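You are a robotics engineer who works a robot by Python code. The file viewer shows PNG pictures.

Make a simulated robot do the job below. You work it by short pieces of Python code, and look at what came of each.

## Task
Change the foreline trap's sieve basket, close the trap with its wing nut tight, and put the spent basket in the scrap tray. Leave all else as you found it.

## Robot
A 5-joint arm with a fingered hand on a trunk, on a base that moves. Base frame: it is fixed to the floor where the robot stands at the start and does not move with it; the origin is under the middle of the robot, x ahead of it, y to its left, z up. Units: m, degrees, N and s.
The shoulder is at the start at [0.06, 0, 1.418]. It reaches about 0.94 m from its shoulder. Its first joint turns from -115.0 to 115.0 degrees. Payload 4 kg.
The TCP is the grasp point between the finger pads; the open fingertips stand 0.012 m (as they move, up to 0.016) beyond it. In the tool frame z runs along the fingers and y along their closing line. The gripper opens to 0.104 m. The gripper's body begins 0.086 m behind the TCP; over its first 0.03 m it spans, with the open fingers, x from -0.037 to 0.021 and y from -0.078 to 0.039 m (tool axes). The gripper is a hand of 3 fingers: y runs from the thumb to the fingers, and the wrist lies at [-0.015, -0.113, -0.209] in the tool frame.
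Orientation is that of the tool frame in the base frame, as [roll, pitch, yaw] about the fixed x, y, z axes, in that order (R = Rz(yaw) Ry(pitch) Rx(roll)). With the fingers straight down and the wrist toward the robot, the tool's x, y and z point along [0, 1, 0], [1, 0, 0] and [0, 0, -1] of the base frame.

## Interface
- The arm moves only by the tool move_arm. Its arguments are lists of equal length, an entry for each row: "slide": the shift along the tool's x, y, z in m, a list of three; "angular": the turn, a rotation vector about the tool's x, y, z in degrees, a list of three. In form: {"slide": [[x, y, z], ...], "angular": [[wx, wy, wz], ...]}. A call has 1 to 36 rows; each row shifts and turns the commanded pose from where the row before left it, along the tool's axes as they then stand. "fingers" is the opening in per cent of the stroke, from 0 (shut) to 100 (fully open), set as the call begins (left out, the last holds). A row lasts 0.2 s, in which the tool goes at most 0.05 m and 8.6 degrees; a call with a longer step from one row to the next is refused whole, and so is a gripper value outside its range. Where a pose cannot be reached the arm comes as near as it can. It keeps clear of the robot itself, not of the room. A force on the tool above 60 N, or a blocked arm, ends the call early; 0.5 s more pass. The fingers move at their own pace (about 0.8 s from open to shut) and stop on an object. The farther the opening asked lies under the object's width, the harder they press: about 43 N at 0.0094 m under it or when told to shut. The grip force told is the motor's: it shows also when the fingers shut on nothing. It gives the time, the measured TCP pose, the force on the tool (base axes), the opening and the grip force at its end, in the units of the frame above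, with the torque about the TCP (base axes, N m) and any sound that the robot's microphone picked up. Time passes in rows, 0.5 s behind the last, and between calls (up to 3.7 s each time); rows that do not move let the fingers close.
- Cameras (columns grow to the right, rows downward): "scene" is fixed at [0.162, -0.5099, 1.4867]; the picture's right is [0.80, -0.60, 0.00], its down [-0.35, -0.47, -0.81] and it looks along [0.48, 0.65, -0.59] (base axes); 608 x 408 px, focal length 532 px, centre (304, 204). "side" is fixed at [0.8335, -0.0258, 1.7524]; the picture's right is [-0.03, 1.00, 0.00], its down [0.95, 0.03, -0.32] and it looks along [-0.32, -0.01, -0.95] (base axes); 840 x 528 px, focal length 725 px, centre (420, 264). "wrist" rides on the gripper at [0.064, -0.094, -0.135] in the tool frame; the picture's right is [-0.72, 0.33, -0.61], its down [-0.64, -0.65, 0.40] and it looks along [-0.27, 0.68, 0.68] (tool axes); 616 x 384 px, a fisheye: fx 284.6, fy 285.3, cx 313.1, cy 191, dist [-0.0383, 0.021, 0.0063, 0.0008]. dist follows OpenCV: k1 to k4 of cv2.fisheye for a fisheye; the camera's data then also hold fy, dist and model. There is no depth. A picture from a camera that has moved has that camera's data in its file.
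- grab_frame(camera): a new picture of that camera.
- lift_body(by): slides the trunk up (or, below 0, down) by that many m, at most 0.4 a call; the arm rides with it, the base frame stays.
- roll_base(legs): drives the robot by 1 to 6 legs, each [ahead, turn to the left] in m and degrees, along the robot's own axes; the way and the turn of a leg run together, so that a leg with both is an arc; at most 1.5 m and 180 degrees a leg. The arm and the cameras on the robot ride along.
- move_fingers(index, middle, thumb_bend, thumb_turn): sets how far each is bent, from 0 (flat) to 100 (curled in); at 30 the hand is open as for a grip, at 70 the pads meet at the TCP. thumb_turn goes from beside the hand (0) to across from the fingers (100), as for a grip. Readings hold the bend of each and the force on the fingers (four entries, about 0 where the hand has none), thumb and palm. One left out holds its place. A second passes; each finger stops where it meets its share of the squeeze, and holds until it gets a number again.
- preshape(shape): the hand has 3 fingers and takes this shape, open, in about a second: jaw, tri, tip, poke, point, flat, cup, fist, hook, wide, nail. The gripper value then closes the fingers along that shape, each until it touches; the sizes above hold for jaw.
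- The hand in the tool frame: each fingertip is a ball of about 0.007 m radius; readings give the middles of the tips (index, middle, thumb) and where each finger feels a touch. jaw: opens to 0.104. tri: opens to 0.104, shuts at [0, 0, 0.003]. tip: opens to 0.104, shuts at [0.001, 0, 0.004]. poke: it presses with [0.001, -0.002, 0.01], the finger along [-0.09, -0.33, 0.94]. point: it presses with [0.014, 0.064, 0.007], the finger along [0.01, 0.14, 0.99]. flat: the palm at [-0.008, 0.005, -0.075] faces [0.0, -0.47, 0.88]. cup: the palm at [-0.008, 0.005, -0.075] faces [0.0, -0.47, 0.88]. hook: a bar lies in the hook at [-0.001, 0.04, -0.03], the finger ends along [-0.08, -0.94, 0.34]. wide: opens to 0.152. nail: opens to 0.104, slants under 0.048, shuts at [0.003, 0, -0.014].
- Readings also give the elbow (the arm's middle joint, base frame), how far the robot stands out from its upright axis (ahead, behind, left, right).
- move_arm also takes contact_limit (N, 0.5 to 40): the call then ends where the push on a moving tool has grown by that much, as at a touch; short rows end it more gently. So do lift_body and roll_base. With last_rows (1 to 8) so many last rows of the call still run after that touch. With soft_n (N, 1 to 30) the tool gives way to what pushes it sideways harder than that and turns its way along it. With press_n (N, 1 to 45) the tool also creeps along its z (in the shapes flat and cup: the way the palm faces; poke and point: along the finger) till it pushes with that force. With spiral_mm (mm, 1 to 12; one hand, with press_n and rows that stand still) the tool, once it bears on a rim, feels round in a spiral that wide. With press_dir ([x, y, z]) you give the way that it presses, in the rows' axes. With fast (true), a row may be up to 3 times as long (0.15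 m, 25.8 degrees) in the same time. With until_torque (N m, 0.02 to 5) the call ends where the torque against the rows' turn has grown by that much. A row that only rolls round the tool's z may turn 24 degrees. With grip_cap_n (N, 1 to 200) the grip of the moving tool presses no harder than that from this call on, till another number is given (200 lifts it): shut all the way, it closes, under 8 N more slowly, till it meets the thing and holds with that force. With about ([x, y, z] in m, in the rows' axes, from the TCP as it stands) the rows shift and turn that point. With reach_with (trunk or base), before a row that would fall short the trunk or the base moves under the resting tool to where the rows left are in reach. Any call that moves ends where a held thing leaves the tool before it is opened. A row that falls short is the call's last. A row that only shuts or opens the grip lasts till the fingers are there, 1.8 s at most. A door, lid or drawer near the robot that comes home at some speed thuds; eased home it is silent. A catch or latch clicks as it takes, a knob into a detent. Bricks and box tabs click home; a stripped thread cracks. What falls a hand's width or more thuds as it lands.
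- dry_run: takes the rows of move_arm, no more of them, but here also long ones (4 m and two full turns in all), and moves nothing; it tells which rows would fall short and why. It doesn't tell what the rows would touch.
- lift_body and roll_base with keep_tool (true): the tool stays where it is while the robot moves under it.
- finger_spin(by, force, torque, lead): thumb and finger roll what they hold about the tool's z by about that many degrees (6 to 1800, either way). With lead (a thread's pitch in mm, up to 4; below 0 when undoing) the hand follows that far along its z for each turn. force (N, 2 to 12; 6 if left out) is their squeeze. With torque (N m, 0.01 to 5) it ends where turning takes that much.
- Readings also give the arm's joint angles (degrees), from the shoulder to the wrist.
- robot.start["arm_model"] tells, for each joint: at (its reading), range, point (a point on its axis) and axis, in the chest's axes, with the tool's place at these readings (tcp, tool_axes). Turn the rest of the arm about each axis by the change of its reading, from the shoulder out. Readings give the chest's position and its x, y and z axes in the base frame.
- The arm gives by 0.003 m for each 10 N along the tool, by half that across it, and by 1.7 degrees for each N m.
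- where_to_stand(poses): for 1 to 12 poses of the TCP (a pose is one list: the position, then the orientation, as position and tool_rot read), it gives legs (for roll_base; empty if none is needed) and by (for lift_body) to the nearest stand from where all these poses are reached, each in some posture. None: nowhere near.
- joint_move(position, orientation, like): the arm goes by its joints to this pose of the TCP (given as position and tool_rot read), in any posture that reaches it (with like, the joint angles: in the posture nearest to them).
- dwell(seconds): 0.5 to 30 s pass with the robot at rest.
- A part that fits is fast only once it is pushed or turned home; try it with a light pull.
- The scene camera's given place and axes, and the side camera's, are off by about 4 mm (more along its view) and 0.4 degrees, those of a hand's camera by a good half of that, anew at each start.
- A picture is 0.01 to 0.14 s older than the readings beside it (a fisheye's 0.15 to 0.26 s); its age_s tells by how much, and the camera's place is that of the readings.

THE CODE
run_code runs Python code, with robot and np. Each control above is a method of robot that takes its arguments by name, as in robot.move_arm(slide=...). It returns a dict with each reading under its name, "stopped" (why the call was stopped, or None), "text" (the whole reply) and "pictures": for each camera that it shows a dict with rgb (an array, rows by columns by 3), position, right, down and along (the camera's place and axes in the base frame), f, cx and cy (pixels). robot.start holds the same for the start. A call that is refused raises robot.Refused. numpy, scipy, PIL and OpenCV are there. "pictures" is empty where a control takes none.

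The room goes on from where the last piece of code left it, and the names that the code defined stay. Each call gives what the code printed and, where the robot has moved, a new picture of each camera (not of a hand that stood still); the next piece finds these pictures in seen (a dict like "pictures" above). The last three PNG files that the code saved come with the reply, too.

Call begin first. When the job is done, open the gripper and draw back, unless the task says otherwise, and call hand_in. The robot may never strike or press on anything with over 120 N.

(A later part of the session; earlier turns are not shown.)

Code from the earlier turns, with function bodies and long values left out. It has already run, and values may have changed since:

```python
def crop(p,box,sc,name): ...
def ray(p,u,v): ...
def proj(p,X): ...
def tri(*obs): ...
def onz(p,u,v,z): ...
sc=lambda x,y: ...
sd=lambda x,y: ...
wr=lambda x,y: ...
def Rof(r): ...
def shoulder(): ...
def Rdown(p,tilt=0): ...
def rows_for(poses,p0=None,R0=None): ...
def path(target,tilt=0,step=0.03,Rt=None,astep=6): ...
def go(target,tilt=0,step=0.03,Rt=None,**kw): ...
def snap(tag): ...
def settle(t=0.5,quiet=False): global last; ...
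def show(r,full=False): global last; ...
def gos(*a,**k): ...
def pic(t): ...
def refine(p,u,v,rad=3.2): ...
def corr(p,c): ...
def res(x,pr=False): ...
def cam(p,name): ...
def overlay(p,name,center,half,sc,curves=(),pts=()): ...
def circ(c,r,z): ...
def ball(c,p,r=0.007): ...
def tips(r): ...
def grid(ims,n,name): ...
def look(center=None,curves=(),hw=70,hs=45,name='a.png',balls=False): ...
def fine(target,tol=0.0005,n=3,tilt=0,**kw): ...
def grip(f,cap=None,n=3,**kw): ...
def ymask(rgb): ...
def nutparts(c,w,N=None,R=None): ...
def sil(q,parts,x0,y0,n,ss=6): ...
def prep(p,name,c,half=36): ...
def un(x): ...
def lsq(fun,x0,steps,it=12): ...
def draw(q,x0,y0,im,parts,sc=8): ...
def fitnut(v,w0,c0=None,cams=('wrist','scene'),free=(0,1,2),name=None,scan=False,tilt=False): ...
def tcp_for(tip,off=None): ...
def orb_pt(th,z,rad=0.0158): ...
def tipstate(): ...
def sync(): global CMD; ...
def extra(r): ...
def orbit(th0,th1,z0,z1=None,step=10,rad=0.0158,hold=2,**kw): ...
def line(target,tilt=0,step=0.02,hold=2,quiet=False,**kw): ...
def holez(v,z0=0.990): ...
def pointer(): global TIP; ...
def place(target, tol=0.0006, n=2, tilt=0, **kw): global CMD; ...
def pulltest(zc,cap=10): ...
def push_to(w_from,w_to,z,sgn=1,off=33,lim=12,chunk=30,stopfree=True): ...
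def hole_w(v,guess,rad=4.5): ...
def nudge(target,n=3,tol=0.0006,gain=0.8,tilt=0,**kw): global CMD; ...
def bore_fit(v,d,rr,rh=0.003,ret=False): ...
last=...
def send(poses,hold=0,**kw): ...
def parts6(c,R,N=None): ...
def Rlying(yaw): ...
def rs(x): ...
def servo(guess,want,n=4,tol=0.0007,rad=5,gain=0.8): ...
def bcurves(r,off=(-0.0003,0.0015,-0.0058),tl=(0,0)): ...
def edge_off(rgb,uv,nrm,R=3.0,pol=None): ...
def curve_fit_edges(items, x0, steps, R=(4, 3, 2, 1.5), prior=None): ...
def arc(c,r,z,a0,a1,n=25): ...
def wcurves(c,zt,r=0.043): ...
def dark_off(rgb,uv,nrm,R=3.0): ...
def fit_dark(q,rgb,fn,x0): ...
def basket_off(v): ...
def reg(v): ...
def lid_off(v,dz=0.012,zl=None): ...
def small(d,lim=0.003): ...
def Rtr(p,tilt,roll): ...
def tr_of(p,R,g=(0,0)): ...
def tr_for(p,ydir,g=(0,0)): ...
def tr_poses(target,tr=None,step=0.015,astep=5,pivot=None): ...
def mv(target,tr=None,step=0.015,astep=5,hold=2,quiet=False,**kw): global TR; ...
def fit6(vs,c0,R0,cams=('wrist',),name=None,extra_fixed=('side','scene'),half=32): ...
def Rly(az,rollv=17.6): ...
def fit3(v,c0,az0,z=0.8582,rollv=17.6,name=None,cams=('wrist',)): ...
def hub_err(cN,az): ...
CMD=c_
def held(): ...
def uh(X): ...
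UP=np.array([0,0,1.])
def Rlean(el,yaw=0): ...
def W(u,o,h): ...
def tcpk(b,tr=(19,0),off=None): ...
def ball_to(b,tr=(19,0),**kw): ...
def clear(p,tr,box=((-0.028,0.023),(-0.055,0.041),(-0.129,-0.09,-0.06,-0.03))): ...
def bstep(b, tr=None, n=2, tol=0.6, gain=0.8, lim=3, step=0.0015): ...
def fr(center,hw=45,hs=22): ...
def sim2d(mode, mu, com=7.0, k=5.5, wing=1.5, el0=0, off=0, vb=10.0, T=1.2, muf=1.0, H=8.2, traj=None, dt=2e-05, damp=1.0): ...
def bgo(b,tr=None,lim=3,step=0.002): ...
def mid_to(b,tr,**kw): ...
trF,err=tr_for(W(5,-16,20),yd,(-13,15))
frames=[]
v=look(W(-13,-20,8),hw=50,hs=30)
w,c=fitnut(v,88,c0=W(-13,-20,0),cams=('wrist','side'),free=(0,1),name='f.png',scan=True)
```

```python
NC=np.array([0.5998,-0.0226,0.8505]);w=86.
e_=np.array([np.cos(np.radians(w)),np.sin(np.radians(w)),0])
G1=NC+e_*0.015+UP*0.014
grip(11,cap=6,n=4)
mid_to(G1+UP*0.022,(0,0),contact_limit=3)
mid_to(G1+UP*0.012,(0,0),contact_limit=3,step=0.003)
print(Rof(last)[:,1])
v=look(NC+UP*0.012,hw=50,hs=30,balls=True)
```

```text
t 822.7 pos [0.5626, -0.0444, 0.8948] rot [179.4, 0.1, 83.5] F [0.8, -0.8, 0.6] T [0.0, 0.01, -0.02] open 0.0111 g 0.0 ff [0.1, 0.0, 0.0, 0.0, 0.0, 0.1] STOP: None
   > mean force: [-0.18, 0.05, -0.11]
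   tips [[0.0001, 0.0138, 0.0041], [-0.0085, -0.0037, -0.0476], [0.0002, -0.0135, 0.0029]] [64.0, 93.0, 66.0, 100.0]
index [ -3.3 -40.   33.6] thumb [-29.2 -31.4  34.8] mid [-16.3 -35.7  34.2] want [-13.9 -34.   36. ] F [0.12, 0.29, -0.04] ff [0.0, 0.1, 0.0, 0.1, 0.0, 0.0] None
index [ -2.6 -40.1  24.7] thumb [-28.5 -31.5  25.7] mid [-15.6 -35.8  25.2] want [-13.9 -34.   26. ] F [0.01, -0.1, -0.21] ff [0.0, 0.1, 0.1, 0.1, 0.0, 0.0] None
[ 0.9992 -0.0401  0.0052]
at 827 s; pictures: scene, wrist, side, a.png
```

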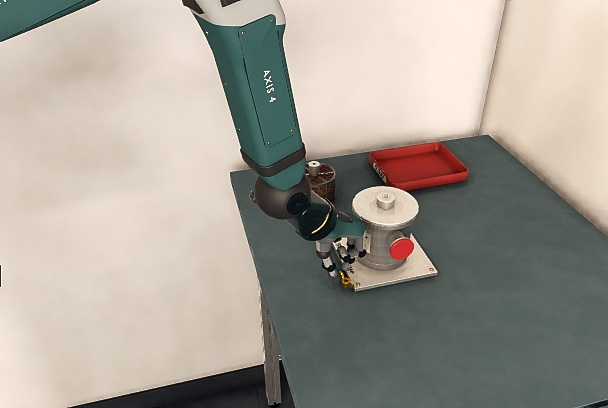

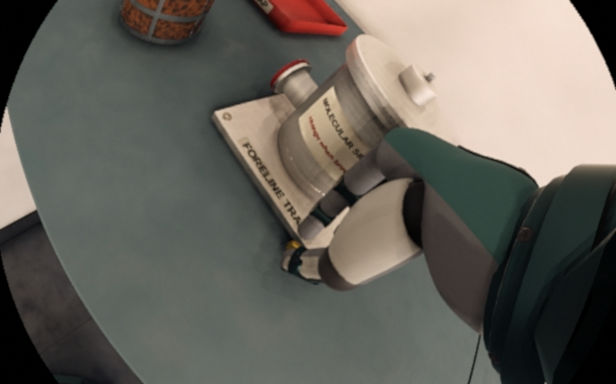

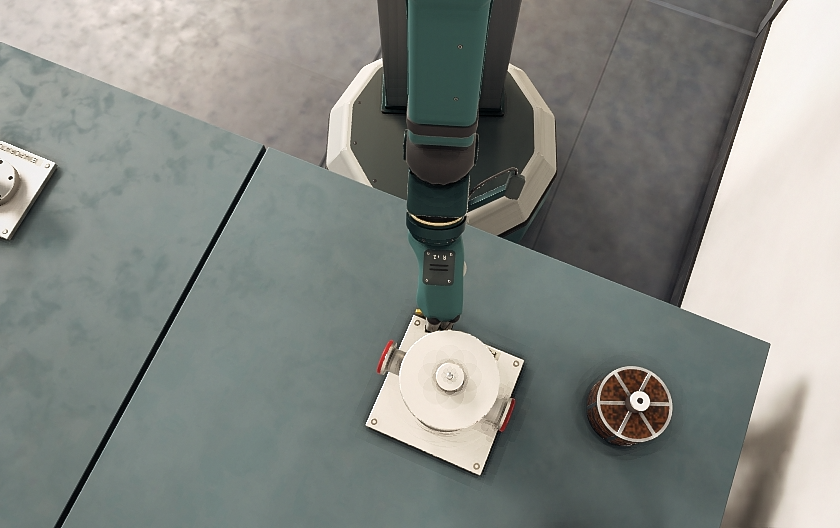

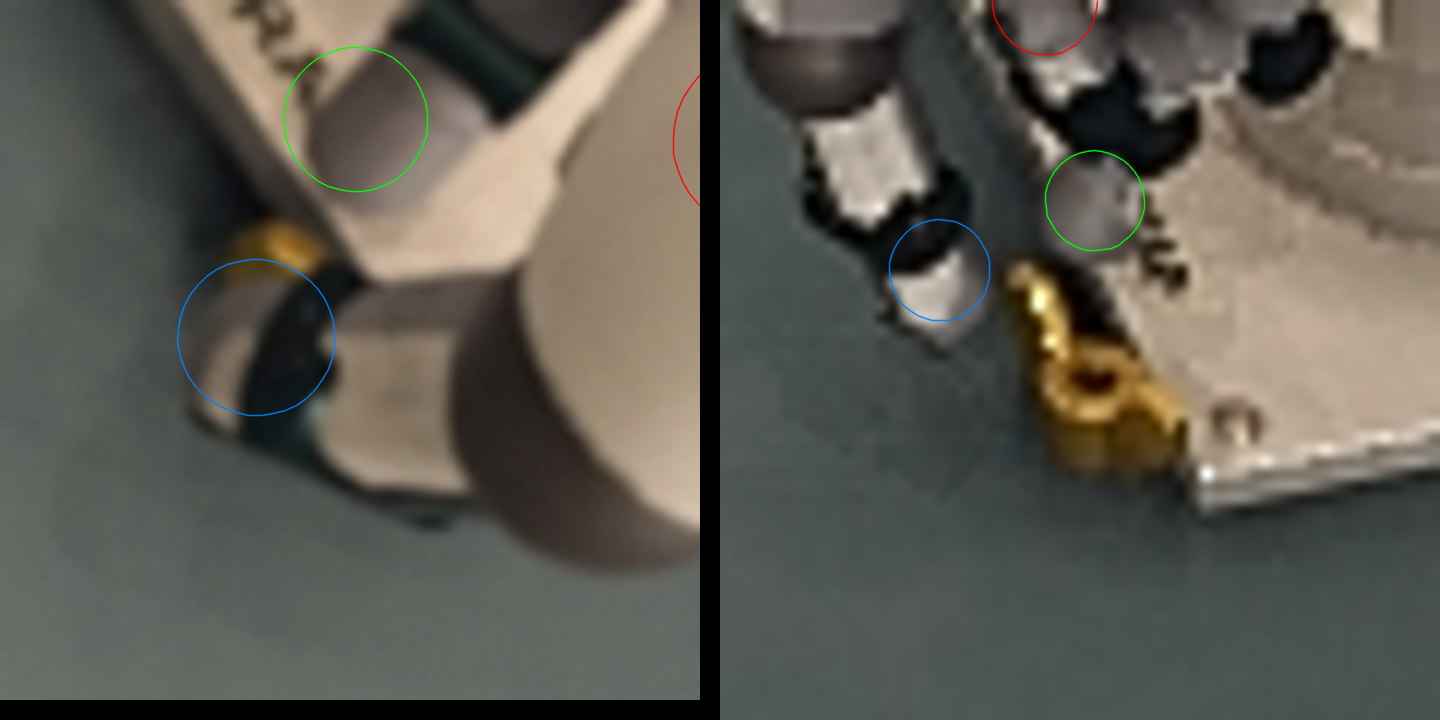

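```python
def mid(): T=tips(last);return (T[0]+T[2])/2
def midfix(b,n=3,tol=0.7,gain=0.7,lim=3,step=0.002):
    for i in range(n):
        e=np.array(b)-mid()
        if np.abs(e).max()*1000<tol: break
        assert np.linalg.norm(e)<0.02
        r=mv(CMD[0]+e*(1 if np.linalg.norm(e)>0.004 else gain),step=step,hold=3,quiet=True,contact_limit=lim)
        if r['stopped']: break
    print('mid err',((mid()-b)*1000).round(1),'F',last.get('mean force'),'ff',last['finger forces'],last['stopped'] and 'STOP')
midfix(G1+UP*0.0005+np.array([-0.0007,0,0]))
v=look(NC+UP*0.012,hw=50,hs=30,balls=True,name='b.png')
if not last['stopped']:
    grip(0,cap=5,n=8);settle(1.0)
    v=look(NC+UP*0.012,hw=50,hs=30)
```

```text
mid err [-1.2  1.   0.4] F [-0.5, 0.25, 0.6] ff [0.5, 0.1, 0.0, 0.0, 0.1, 0.1] None
t 833.5 pos [0.5997, -0.0073, 0.8689] rot [179.8, 0.1, 87.5] F [-0.1, 0.8, 0.4] T [0.0, 0.02, -0.01] open 0.0001 g 5.5 ff [7.6, 0.1, 0.1, 0.1, 7.8, 0.0] STOP: None
   > mean force: [-0.2, 0.13, 0.44]
   > touch: [[0.0007, -0.0011, 0.0045], -, [0.0011, -0.0039, 0.0039]]
   tips [[0.0022, 0.0044, 0.0035], [-0.0091, -0.0028, -0.0572], [-0.0002, -0.0097, 0.0047]] [68.0, 99.0, 70.0, 100.0]
t 834.5 pos [0.5997, -0.0073, 0.8689] rot [179.7, 0.1, 87.5] F [-0.4, 0.0, 0.1] T [0.0, 0.0, -0.01] open 0.0001 g 5.1 ff [7.6, 0.0, 0.0, 0.0, 7.8, 0.0] STOP: None
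   > mean force: [-0.28, 0.1, 0.5]
   > touch: [[0.0018, -0.0014, 0.0039], -, [0.0003, -0.0042, 0.0042]]
at 835 s; pictures: scene, wrist, side, b.png, a.png
```

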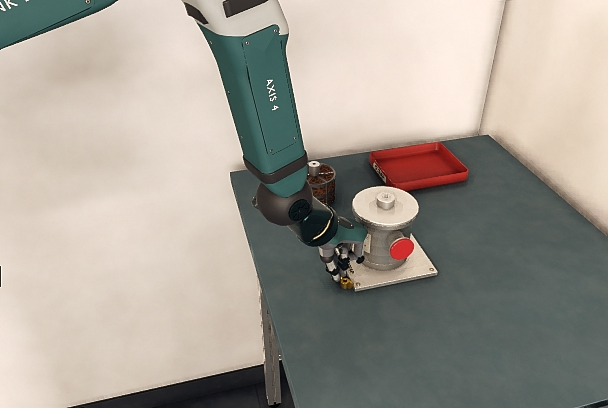

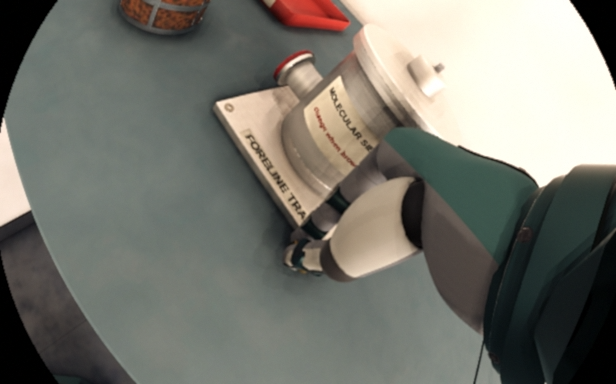

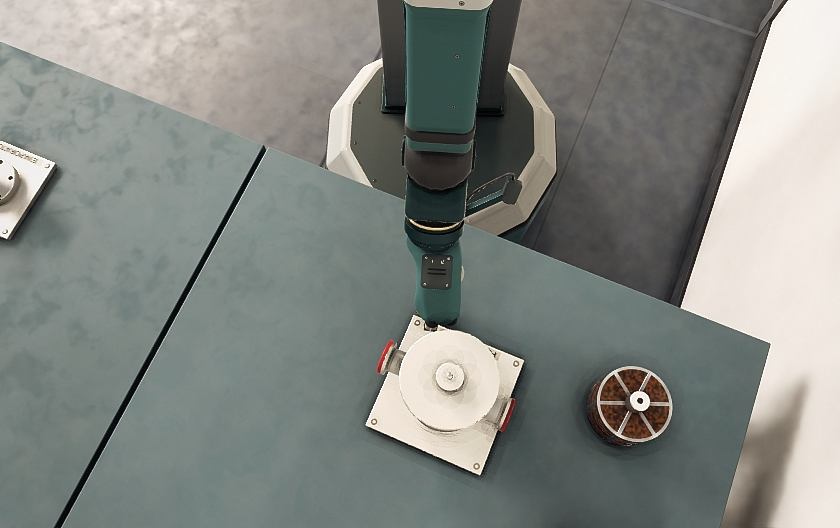

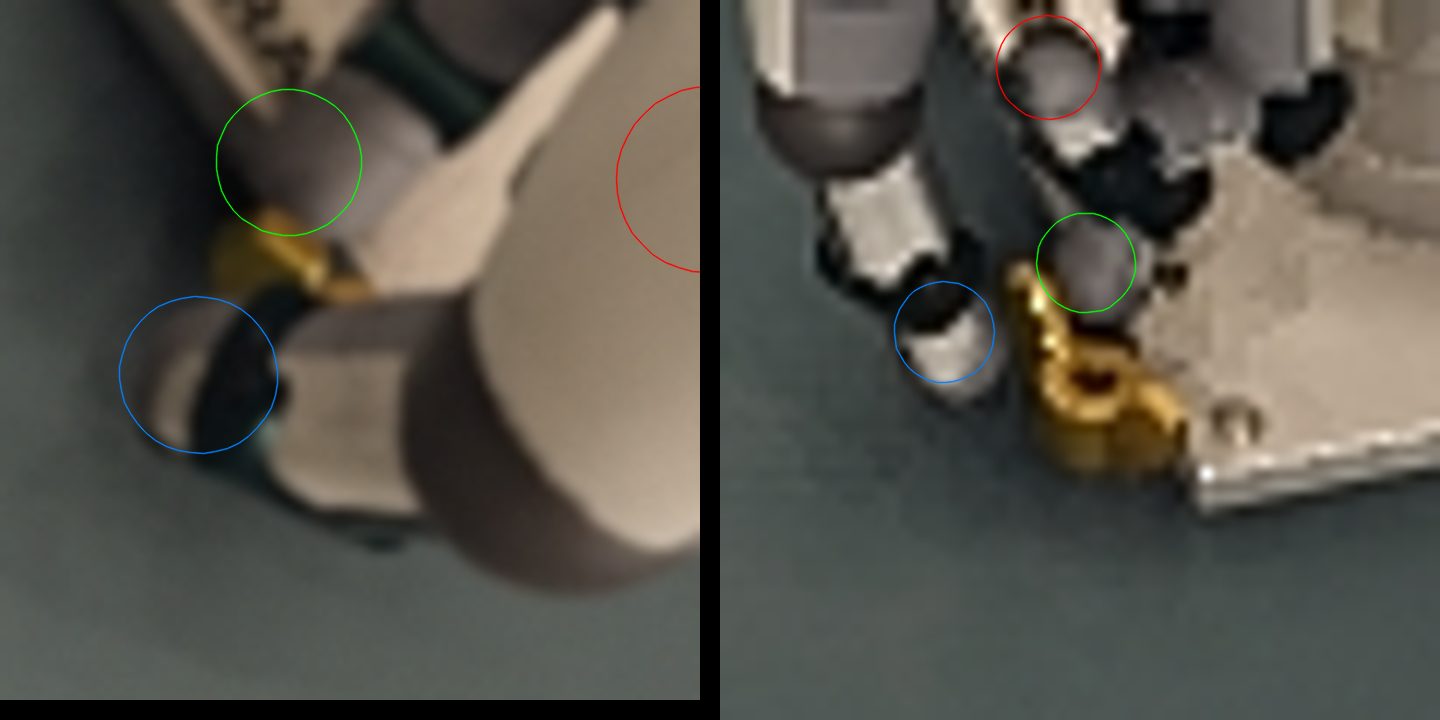

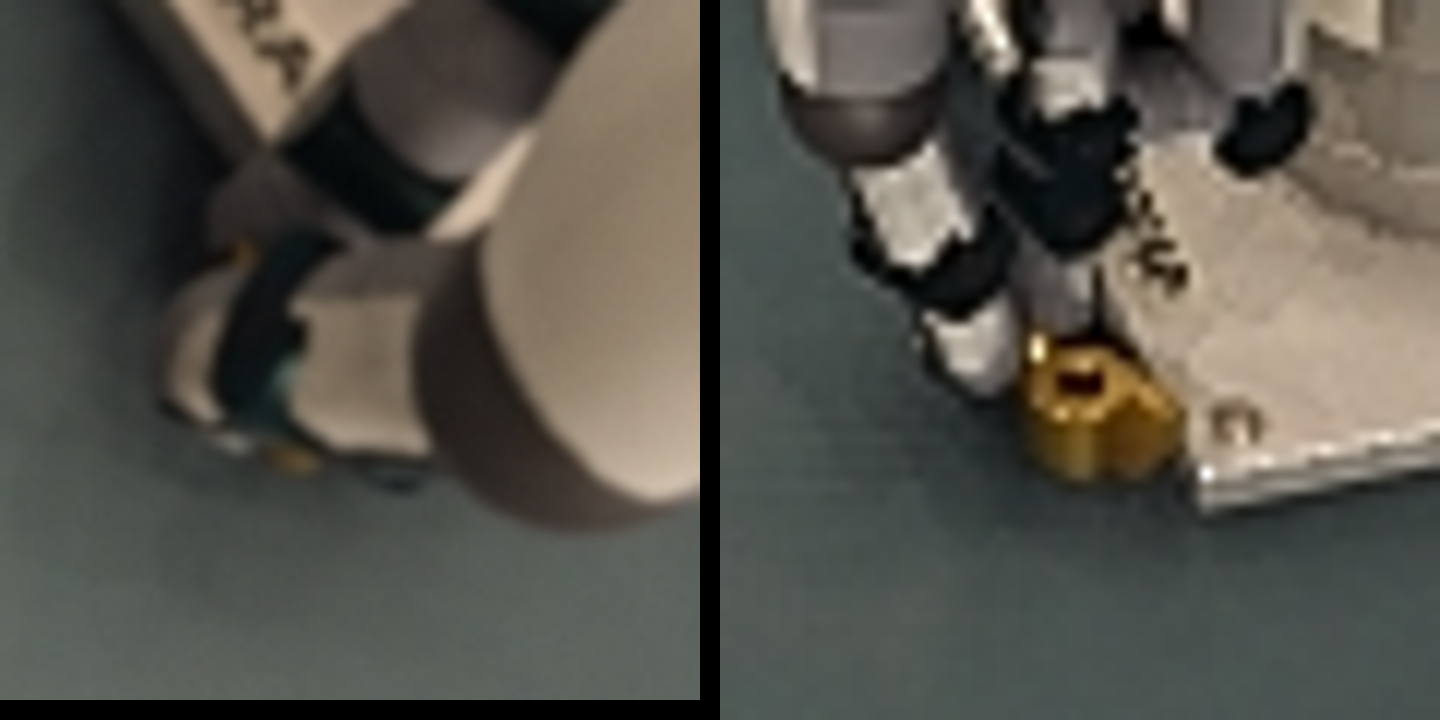

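```python
z_g=last['position'][2]
mv(CMD[0]+[-0.004,0,0.004],step=0.002,hold=3)
v1=look(mid()-UP*0.004+np.array([0,-0.01,0]),hw=50,hs=25,name='b.png')
mv(CMD[0]+[-0.02,-0.01,0.0],step=0.005,hold=3)
mv(CMD[0]+[-0.005,-0.05,0.0],step=0.008,hold=3)
settle(2.0);print(last['fingertips'])
v=look(mid()-UP*0.004+np.array([0,-0.01,0]),hw=50,hs=25)
w,c=fitnut(v,95,c0=mid()+np.array([0.002,-0.015,-0.014]),cams=('scene','side'),free=(0,1,2),name='f.png',tilt=True)
```

```text
t 836.0 pos [0.5976, -0.0081, 0.8727] rot [179.7, 0.1, 87.5] F [-0.7, 0.0, -0.5] T [0.0, -0.02, 0.03] open 0.0001 g 5.3 ff [5.7, 0.1, 0.1, 0.0, 5.7, 0.0] STOP: None
   > mean force: [-0.41, 0.06, -0.17]
   > touch: [[0.0006, 0.0018, 0.0037], -, [0.0012, -0.0005, 0.0035]]
t 837.7 pos [0.5774, -0.0187, 0.872] rot [179.6, 0.2, 86.6] F [-0.3, 1.0, -0.6] T [0.03, -0.03, -0.01] open 0.0001 g 5.3 ff [5.8, 0.1, 0.1, 0.1, 5.8, 0.1] STOP: None
   > mean force: [-0.25, 0.13, -0.34]
   > touch: [[0.0004, 0.0018, 0.0041], -, [0.0008, -0.0007, 0.0037]]
t 839.8 pos [0.5726, -0.0686, 0.8721] rot [179.8, 0.0, 80.7] F [0.0, -0.1, -0.4] T [-0.01, -0.04, 0.01] open 0.0001 g 5.4 ff [5.8, 0.0, 0.0, 0.0, 5.6, 0.0] STOP: None
   > mean force: [0.02, 0.13, -0.07]
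   > touch: [[0.0013, 0.0025, 0.0041], -, [0.0004, -0.0008, 0.0033]]
t 841.8 pos [0.5726, -0.0684, 0.8722] rot [179.8, 0.1, 80.7] F [0.6, -0.5, -0.1] T [0.03, -0.01, 0.0] open 0.0001 g 5.4 ff [5.7, 0.0, 0.1, 0.0, 5.6, 0.1] STOP: None
   > mean force: [-0.1, 0.13, -0.19]
   > touch: [[0.0013, 0.002, 0.0038], -, [0.0004, -0.0001, 0.0029]]
[[0.0008, 0.0068, 0.0037], [-0.0091, -0.0028, -0.0572], [-0.0004, -0.007, 0.0037]]
nut w 83.7 base [ 0.5705 -0.083   0.8511] cost 155.6 ('tilt', array([-3.5295, 15.957 ]))
at 842 s; pictures: scene, wrist, side, b.png, a.png, f.png
```

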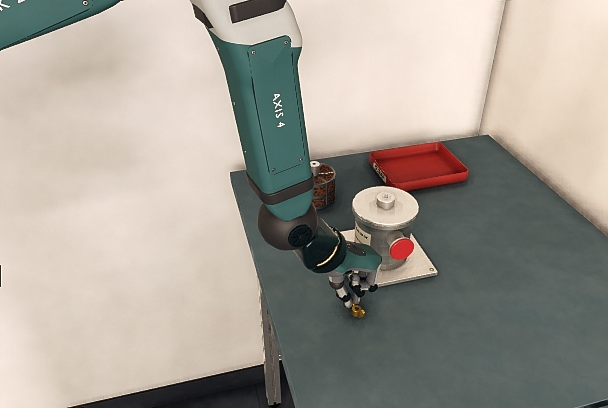

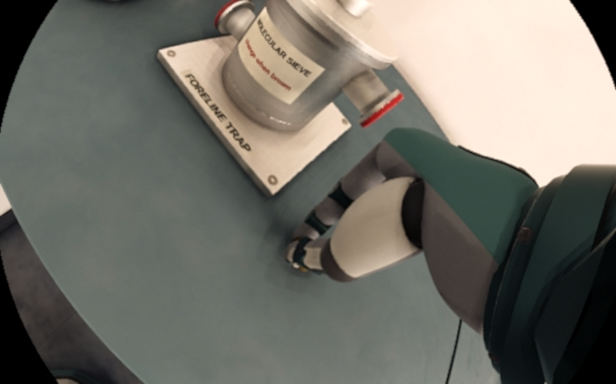

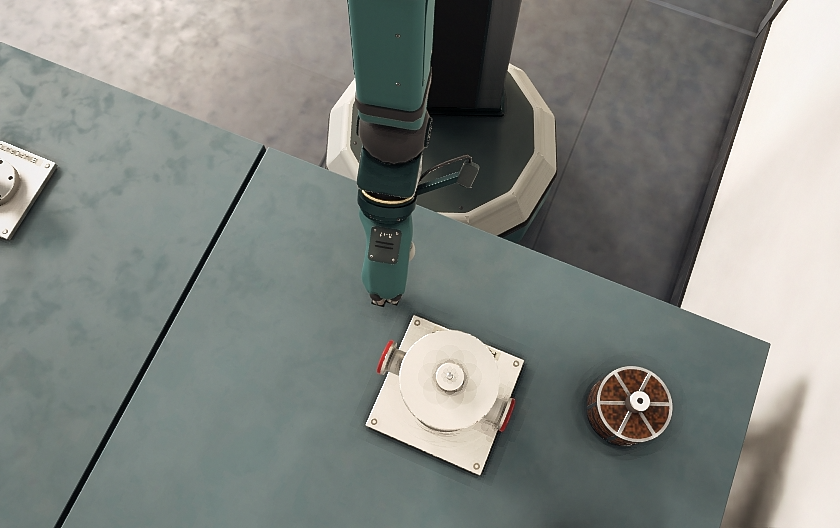

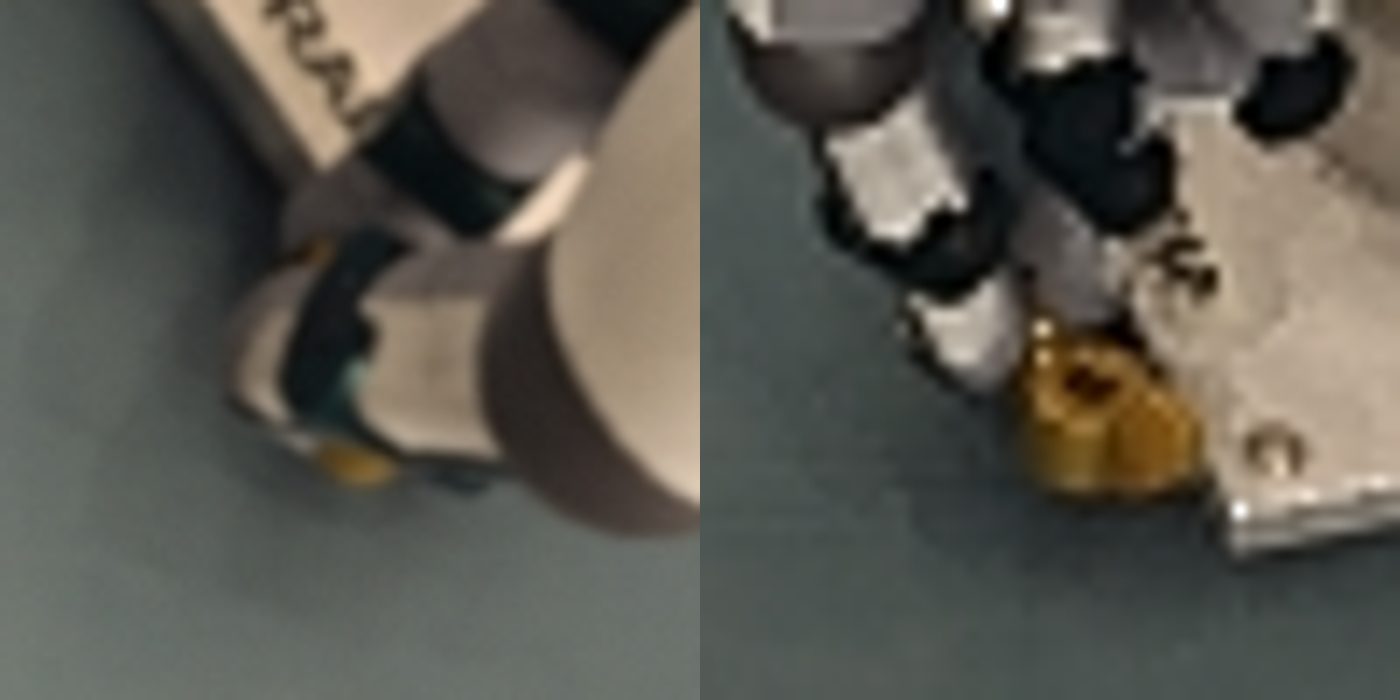

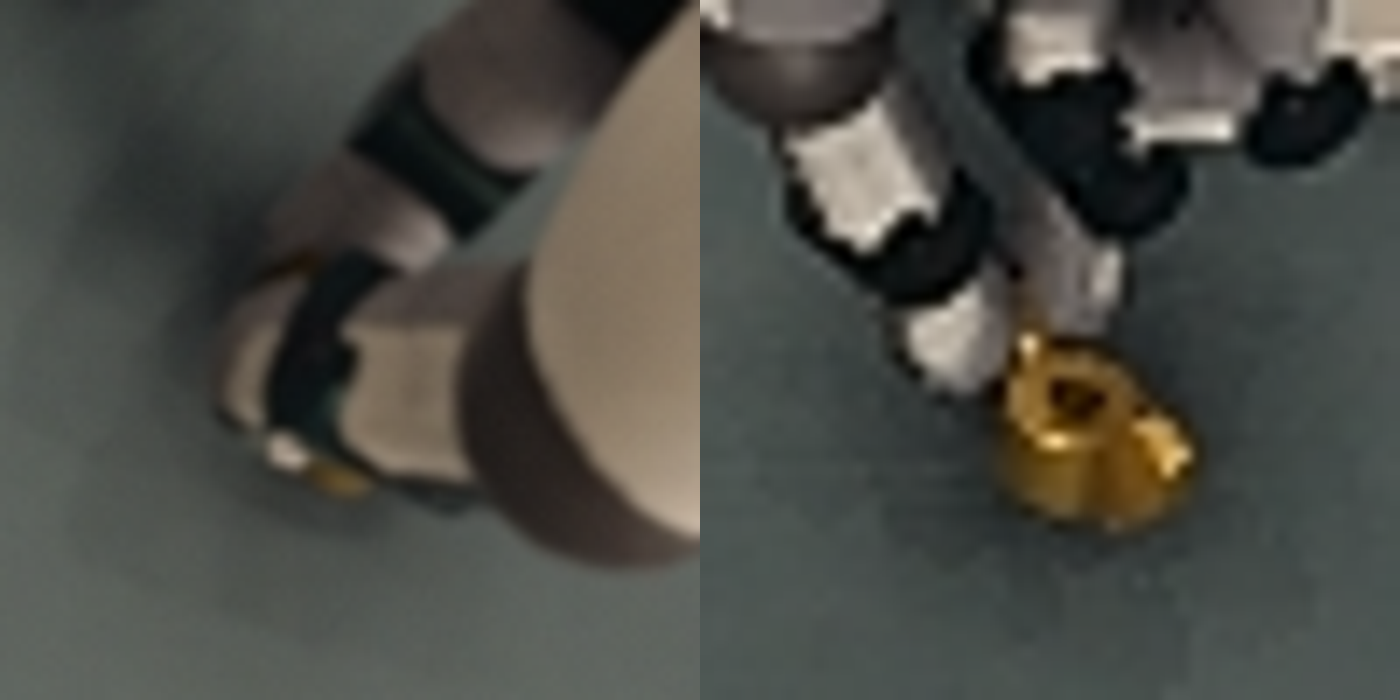

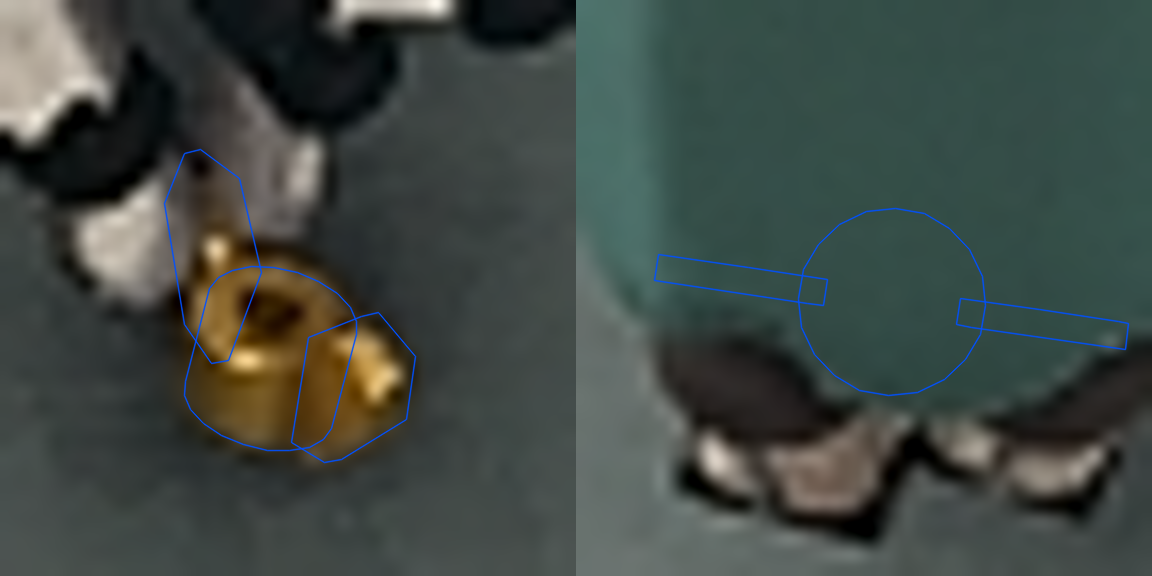

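```python
ims=[]
def pair(tag=''):
    v=snap('c');c=mid()+np.array([0,-0.008,-0.005])
    ims.append(overlay(v['scene'],'scene',c,20,9));ims.append(overlay(v['wrist'],'wrist',c,30,6));return v
pair()
mv(CMD[0]+[0,0,0.004],step=0.002,hold=2);pair()
settle(3,quiet=True);pair()
settle(5,quiet=True);pair()
grid(ims[0::2]+ims[1::2],4,'a.png');print(last['position'])
```

```text
t 842.9 pos [0.5722, -0.0691, 0.8766] rot [179.8, 0.0, 80.7] F [0.9, 0.6, -0.2] T [-0.04, -0.03, 0.0] open 0.0001 g 5.4 ff [5.7, 0.0, 0.1, 0.0, 5.6, 0.1] STOP: None
   > mean force: [0.19, -0.47, -0.02]
   > touch: [[0.0008, 0.0019, 0.0044], -, [-0.0001, -0.0014, 0.003]]
[0.5723, -0.0691, 0.8766]
at 851 s; pictures: scene, wrist, side, a.png
```

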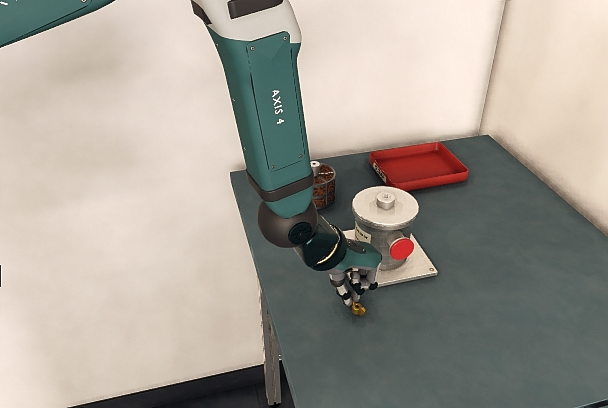

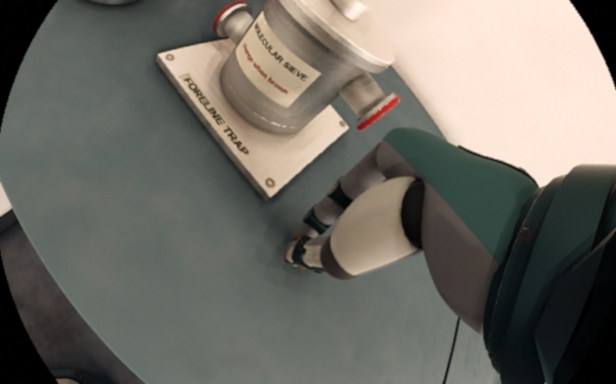

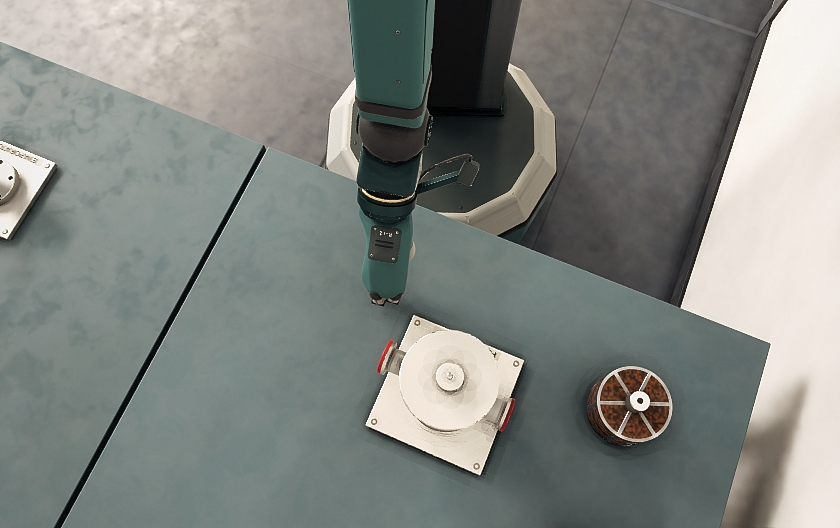

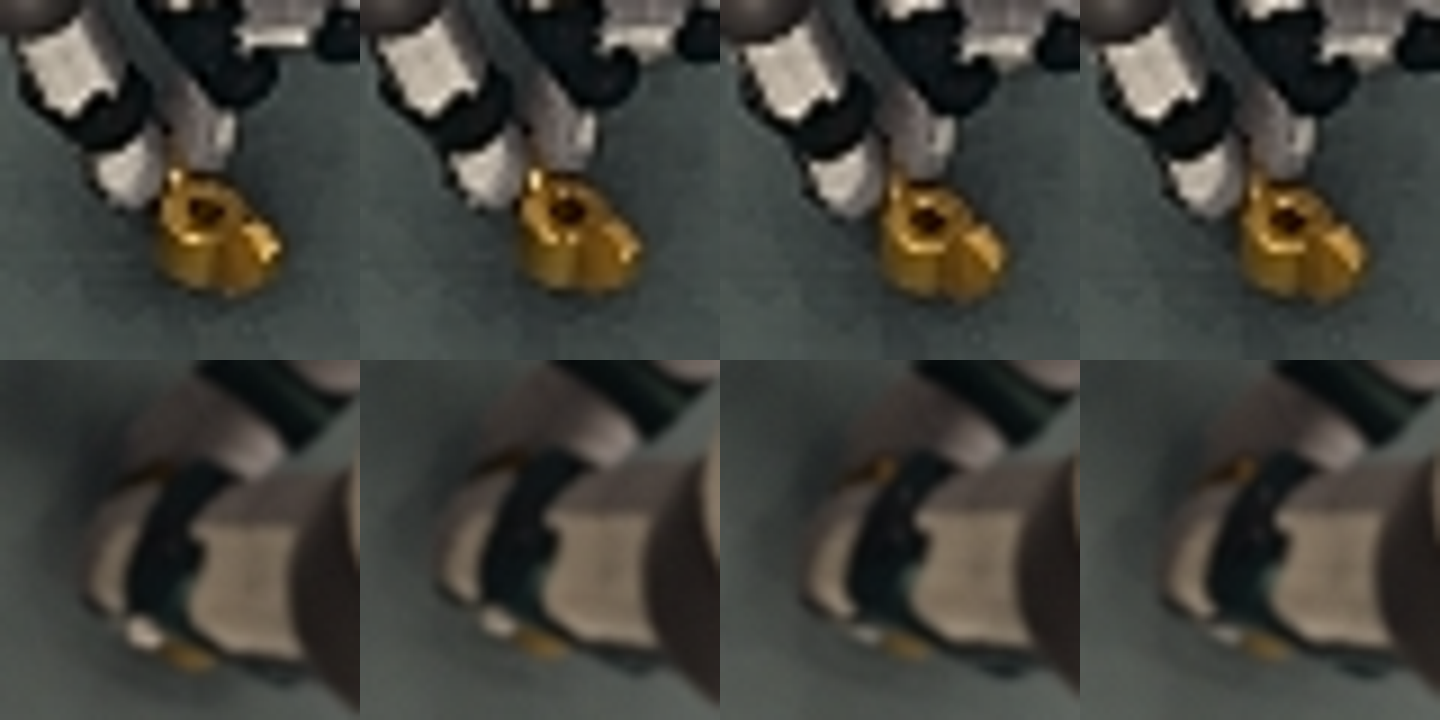

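```python
p=CMD[0].copy();p[2]=z_g+0.0003
mv(p,step=0.0012,hold=4,contact_limit=2.5)
grip(12,cap=5,n=5)
mv(CMD[0]+UP*0.022,step=0.005,contact_limit=3,quiet=True)
mv(CMD[0]+[-0.01,-0.045,0.0],quiet=True)
v=look([0.573,-0.083,0.858],hw=50,hs=30)
w,c=fitnut(v,85,c0=[0.573,-0.083,0.8505],cams=('wrist',),free=(0,1),name='f.png',scan=True)
vA=v
```

```text
t 853.3 pos [0.5717, -0.0671, 0.8689] rot [179.8, 0.0, 80.8] F [-0.7, -0.8, 1.0] T [0.0, 0.02, 0.02] open 0.0001 g 5.2 ff [6.1, 0.0, 0.1, 0.0, 6.3, 0.1] STOP: None
   > mean force: [-0.17, 0.63, 1.34]
   > touch: [[0.0011, 0.0018, 0.0039], -, [0.0017, -0.0019, 0.003]]
t 855.1 pos [0.5717, -0.0671, 0.8684] rot [179.8, 0.0, 80.8] F [-0.7, -0.2, -0.1] T [0.03, 0.0, 0.02] open 0.0119 g 0.0 ff [0.0, 0.0, 0.0, 0.0, 0.1, 0.1] STOP: None
   > mean force: [-0.05, -0.07, 0.4]
   tips [[0.0001, 0.0141, 0.0042], [-0.0075, -0.004, -0.0479], [0.0005, -0.014, 0.0034]] [64.0, 93.0, 66.0, 100.0]
nut w 86.9 base [ 0.5749 -0.083   0.8505] cost 29.2
at 858 s; pictures: scene, wrist, side, a.png, f.png
```

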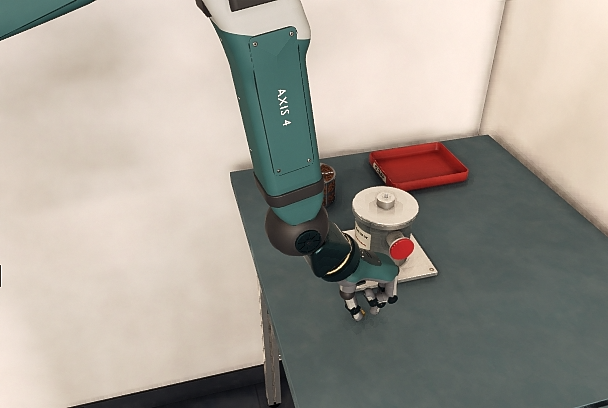

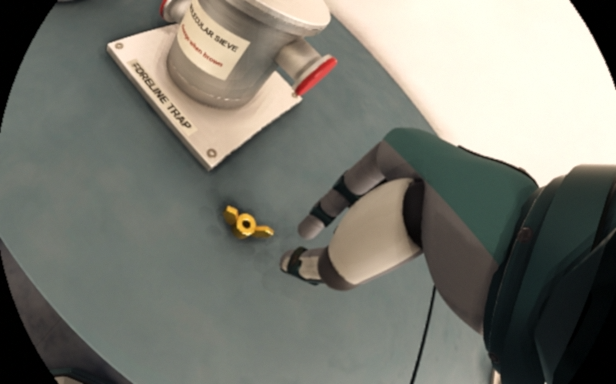

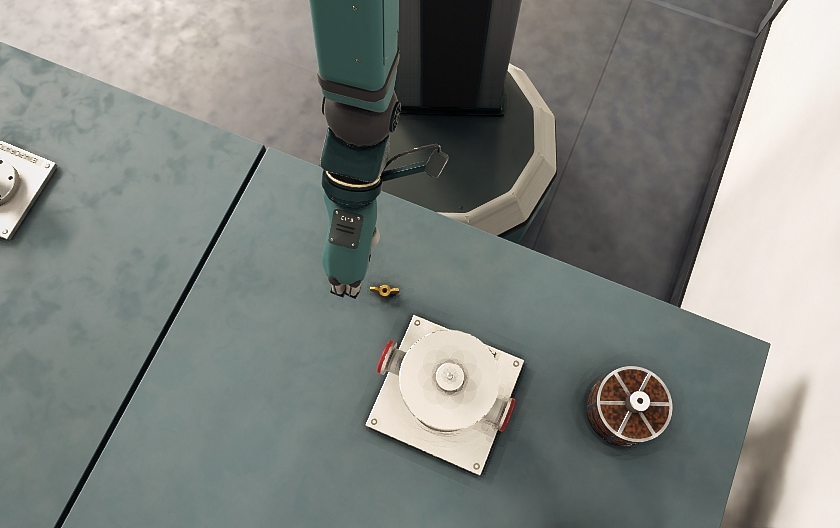

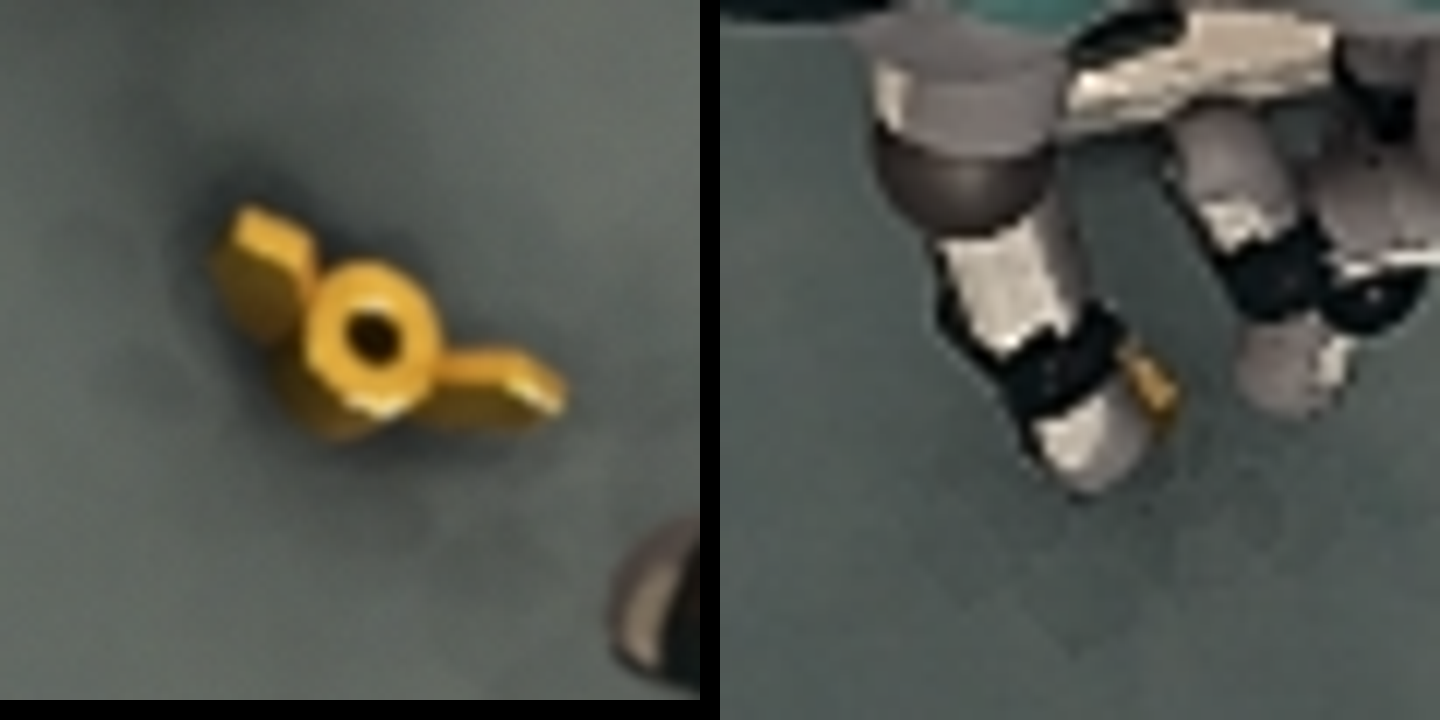

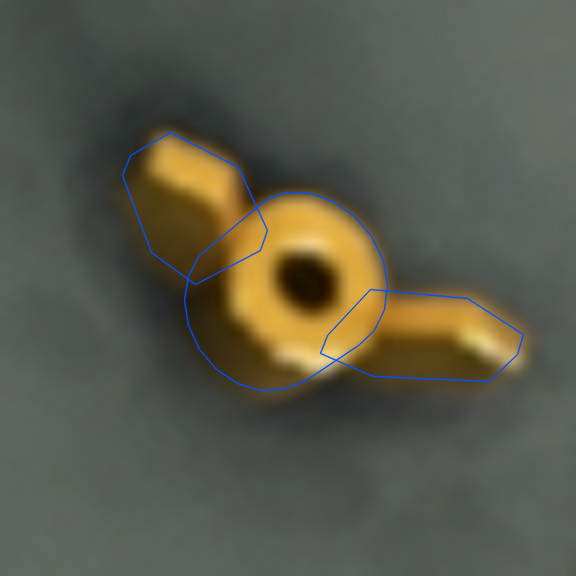

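```python
NC=np.array([0.5735,-0.0822,0.8505]);w=86.
e_=np.array([np.cos(np.radians(w)),np.sin(np.radians(w)),0])
G1=NC-e_*0.0148+UP*0.0128
mid_to(G1+UP*0.02,(0,0),contact_limit=3)
mid_to(G1+UP*0.004,(0,0),contact_limit=3,step=0.003)
midfix(G1)
v=look(NC+UP*0.012,hw=40,hs=25,balls=True,name='b.png');vB=v
w,c=fitnut(v,86,c0=NC,cams=('wrist',),free=(0,1),name='f.png')
```

```text
index [ 2.4 58.4 32.6] thumb [-25.5  62.2  33.4] mid [-11.6  60.3  33. ] want [-8.7 59.6 32.8] F [-0.55, -0.09, -0.17] ff [0.1, 0.1, 0.0, 0.1, 0.1, 0.1] None
index [ 2.  57.9 16.4] thumb [-25.9  61.7  17.2] mid [-12.   59.8  16.8] want [-8.7 59.6 16.8] F [0.1, 0.23, 0.25] ff [0.1, 0.1, 0.0, 0.0, 0.0, 0.0] None
mid err [ 0.1  1.8 -0.6] F [-0.05, 0.24, 0.15] ff [0.0, 0.1, 0.0, 0.0, 0.0, 0.0] None
nut w 87.4 base [ 0.5738 -0.0825  0.8505] cost 31.9
at 865 s; pictures: scene, wrist, side, b.png, f.png
```

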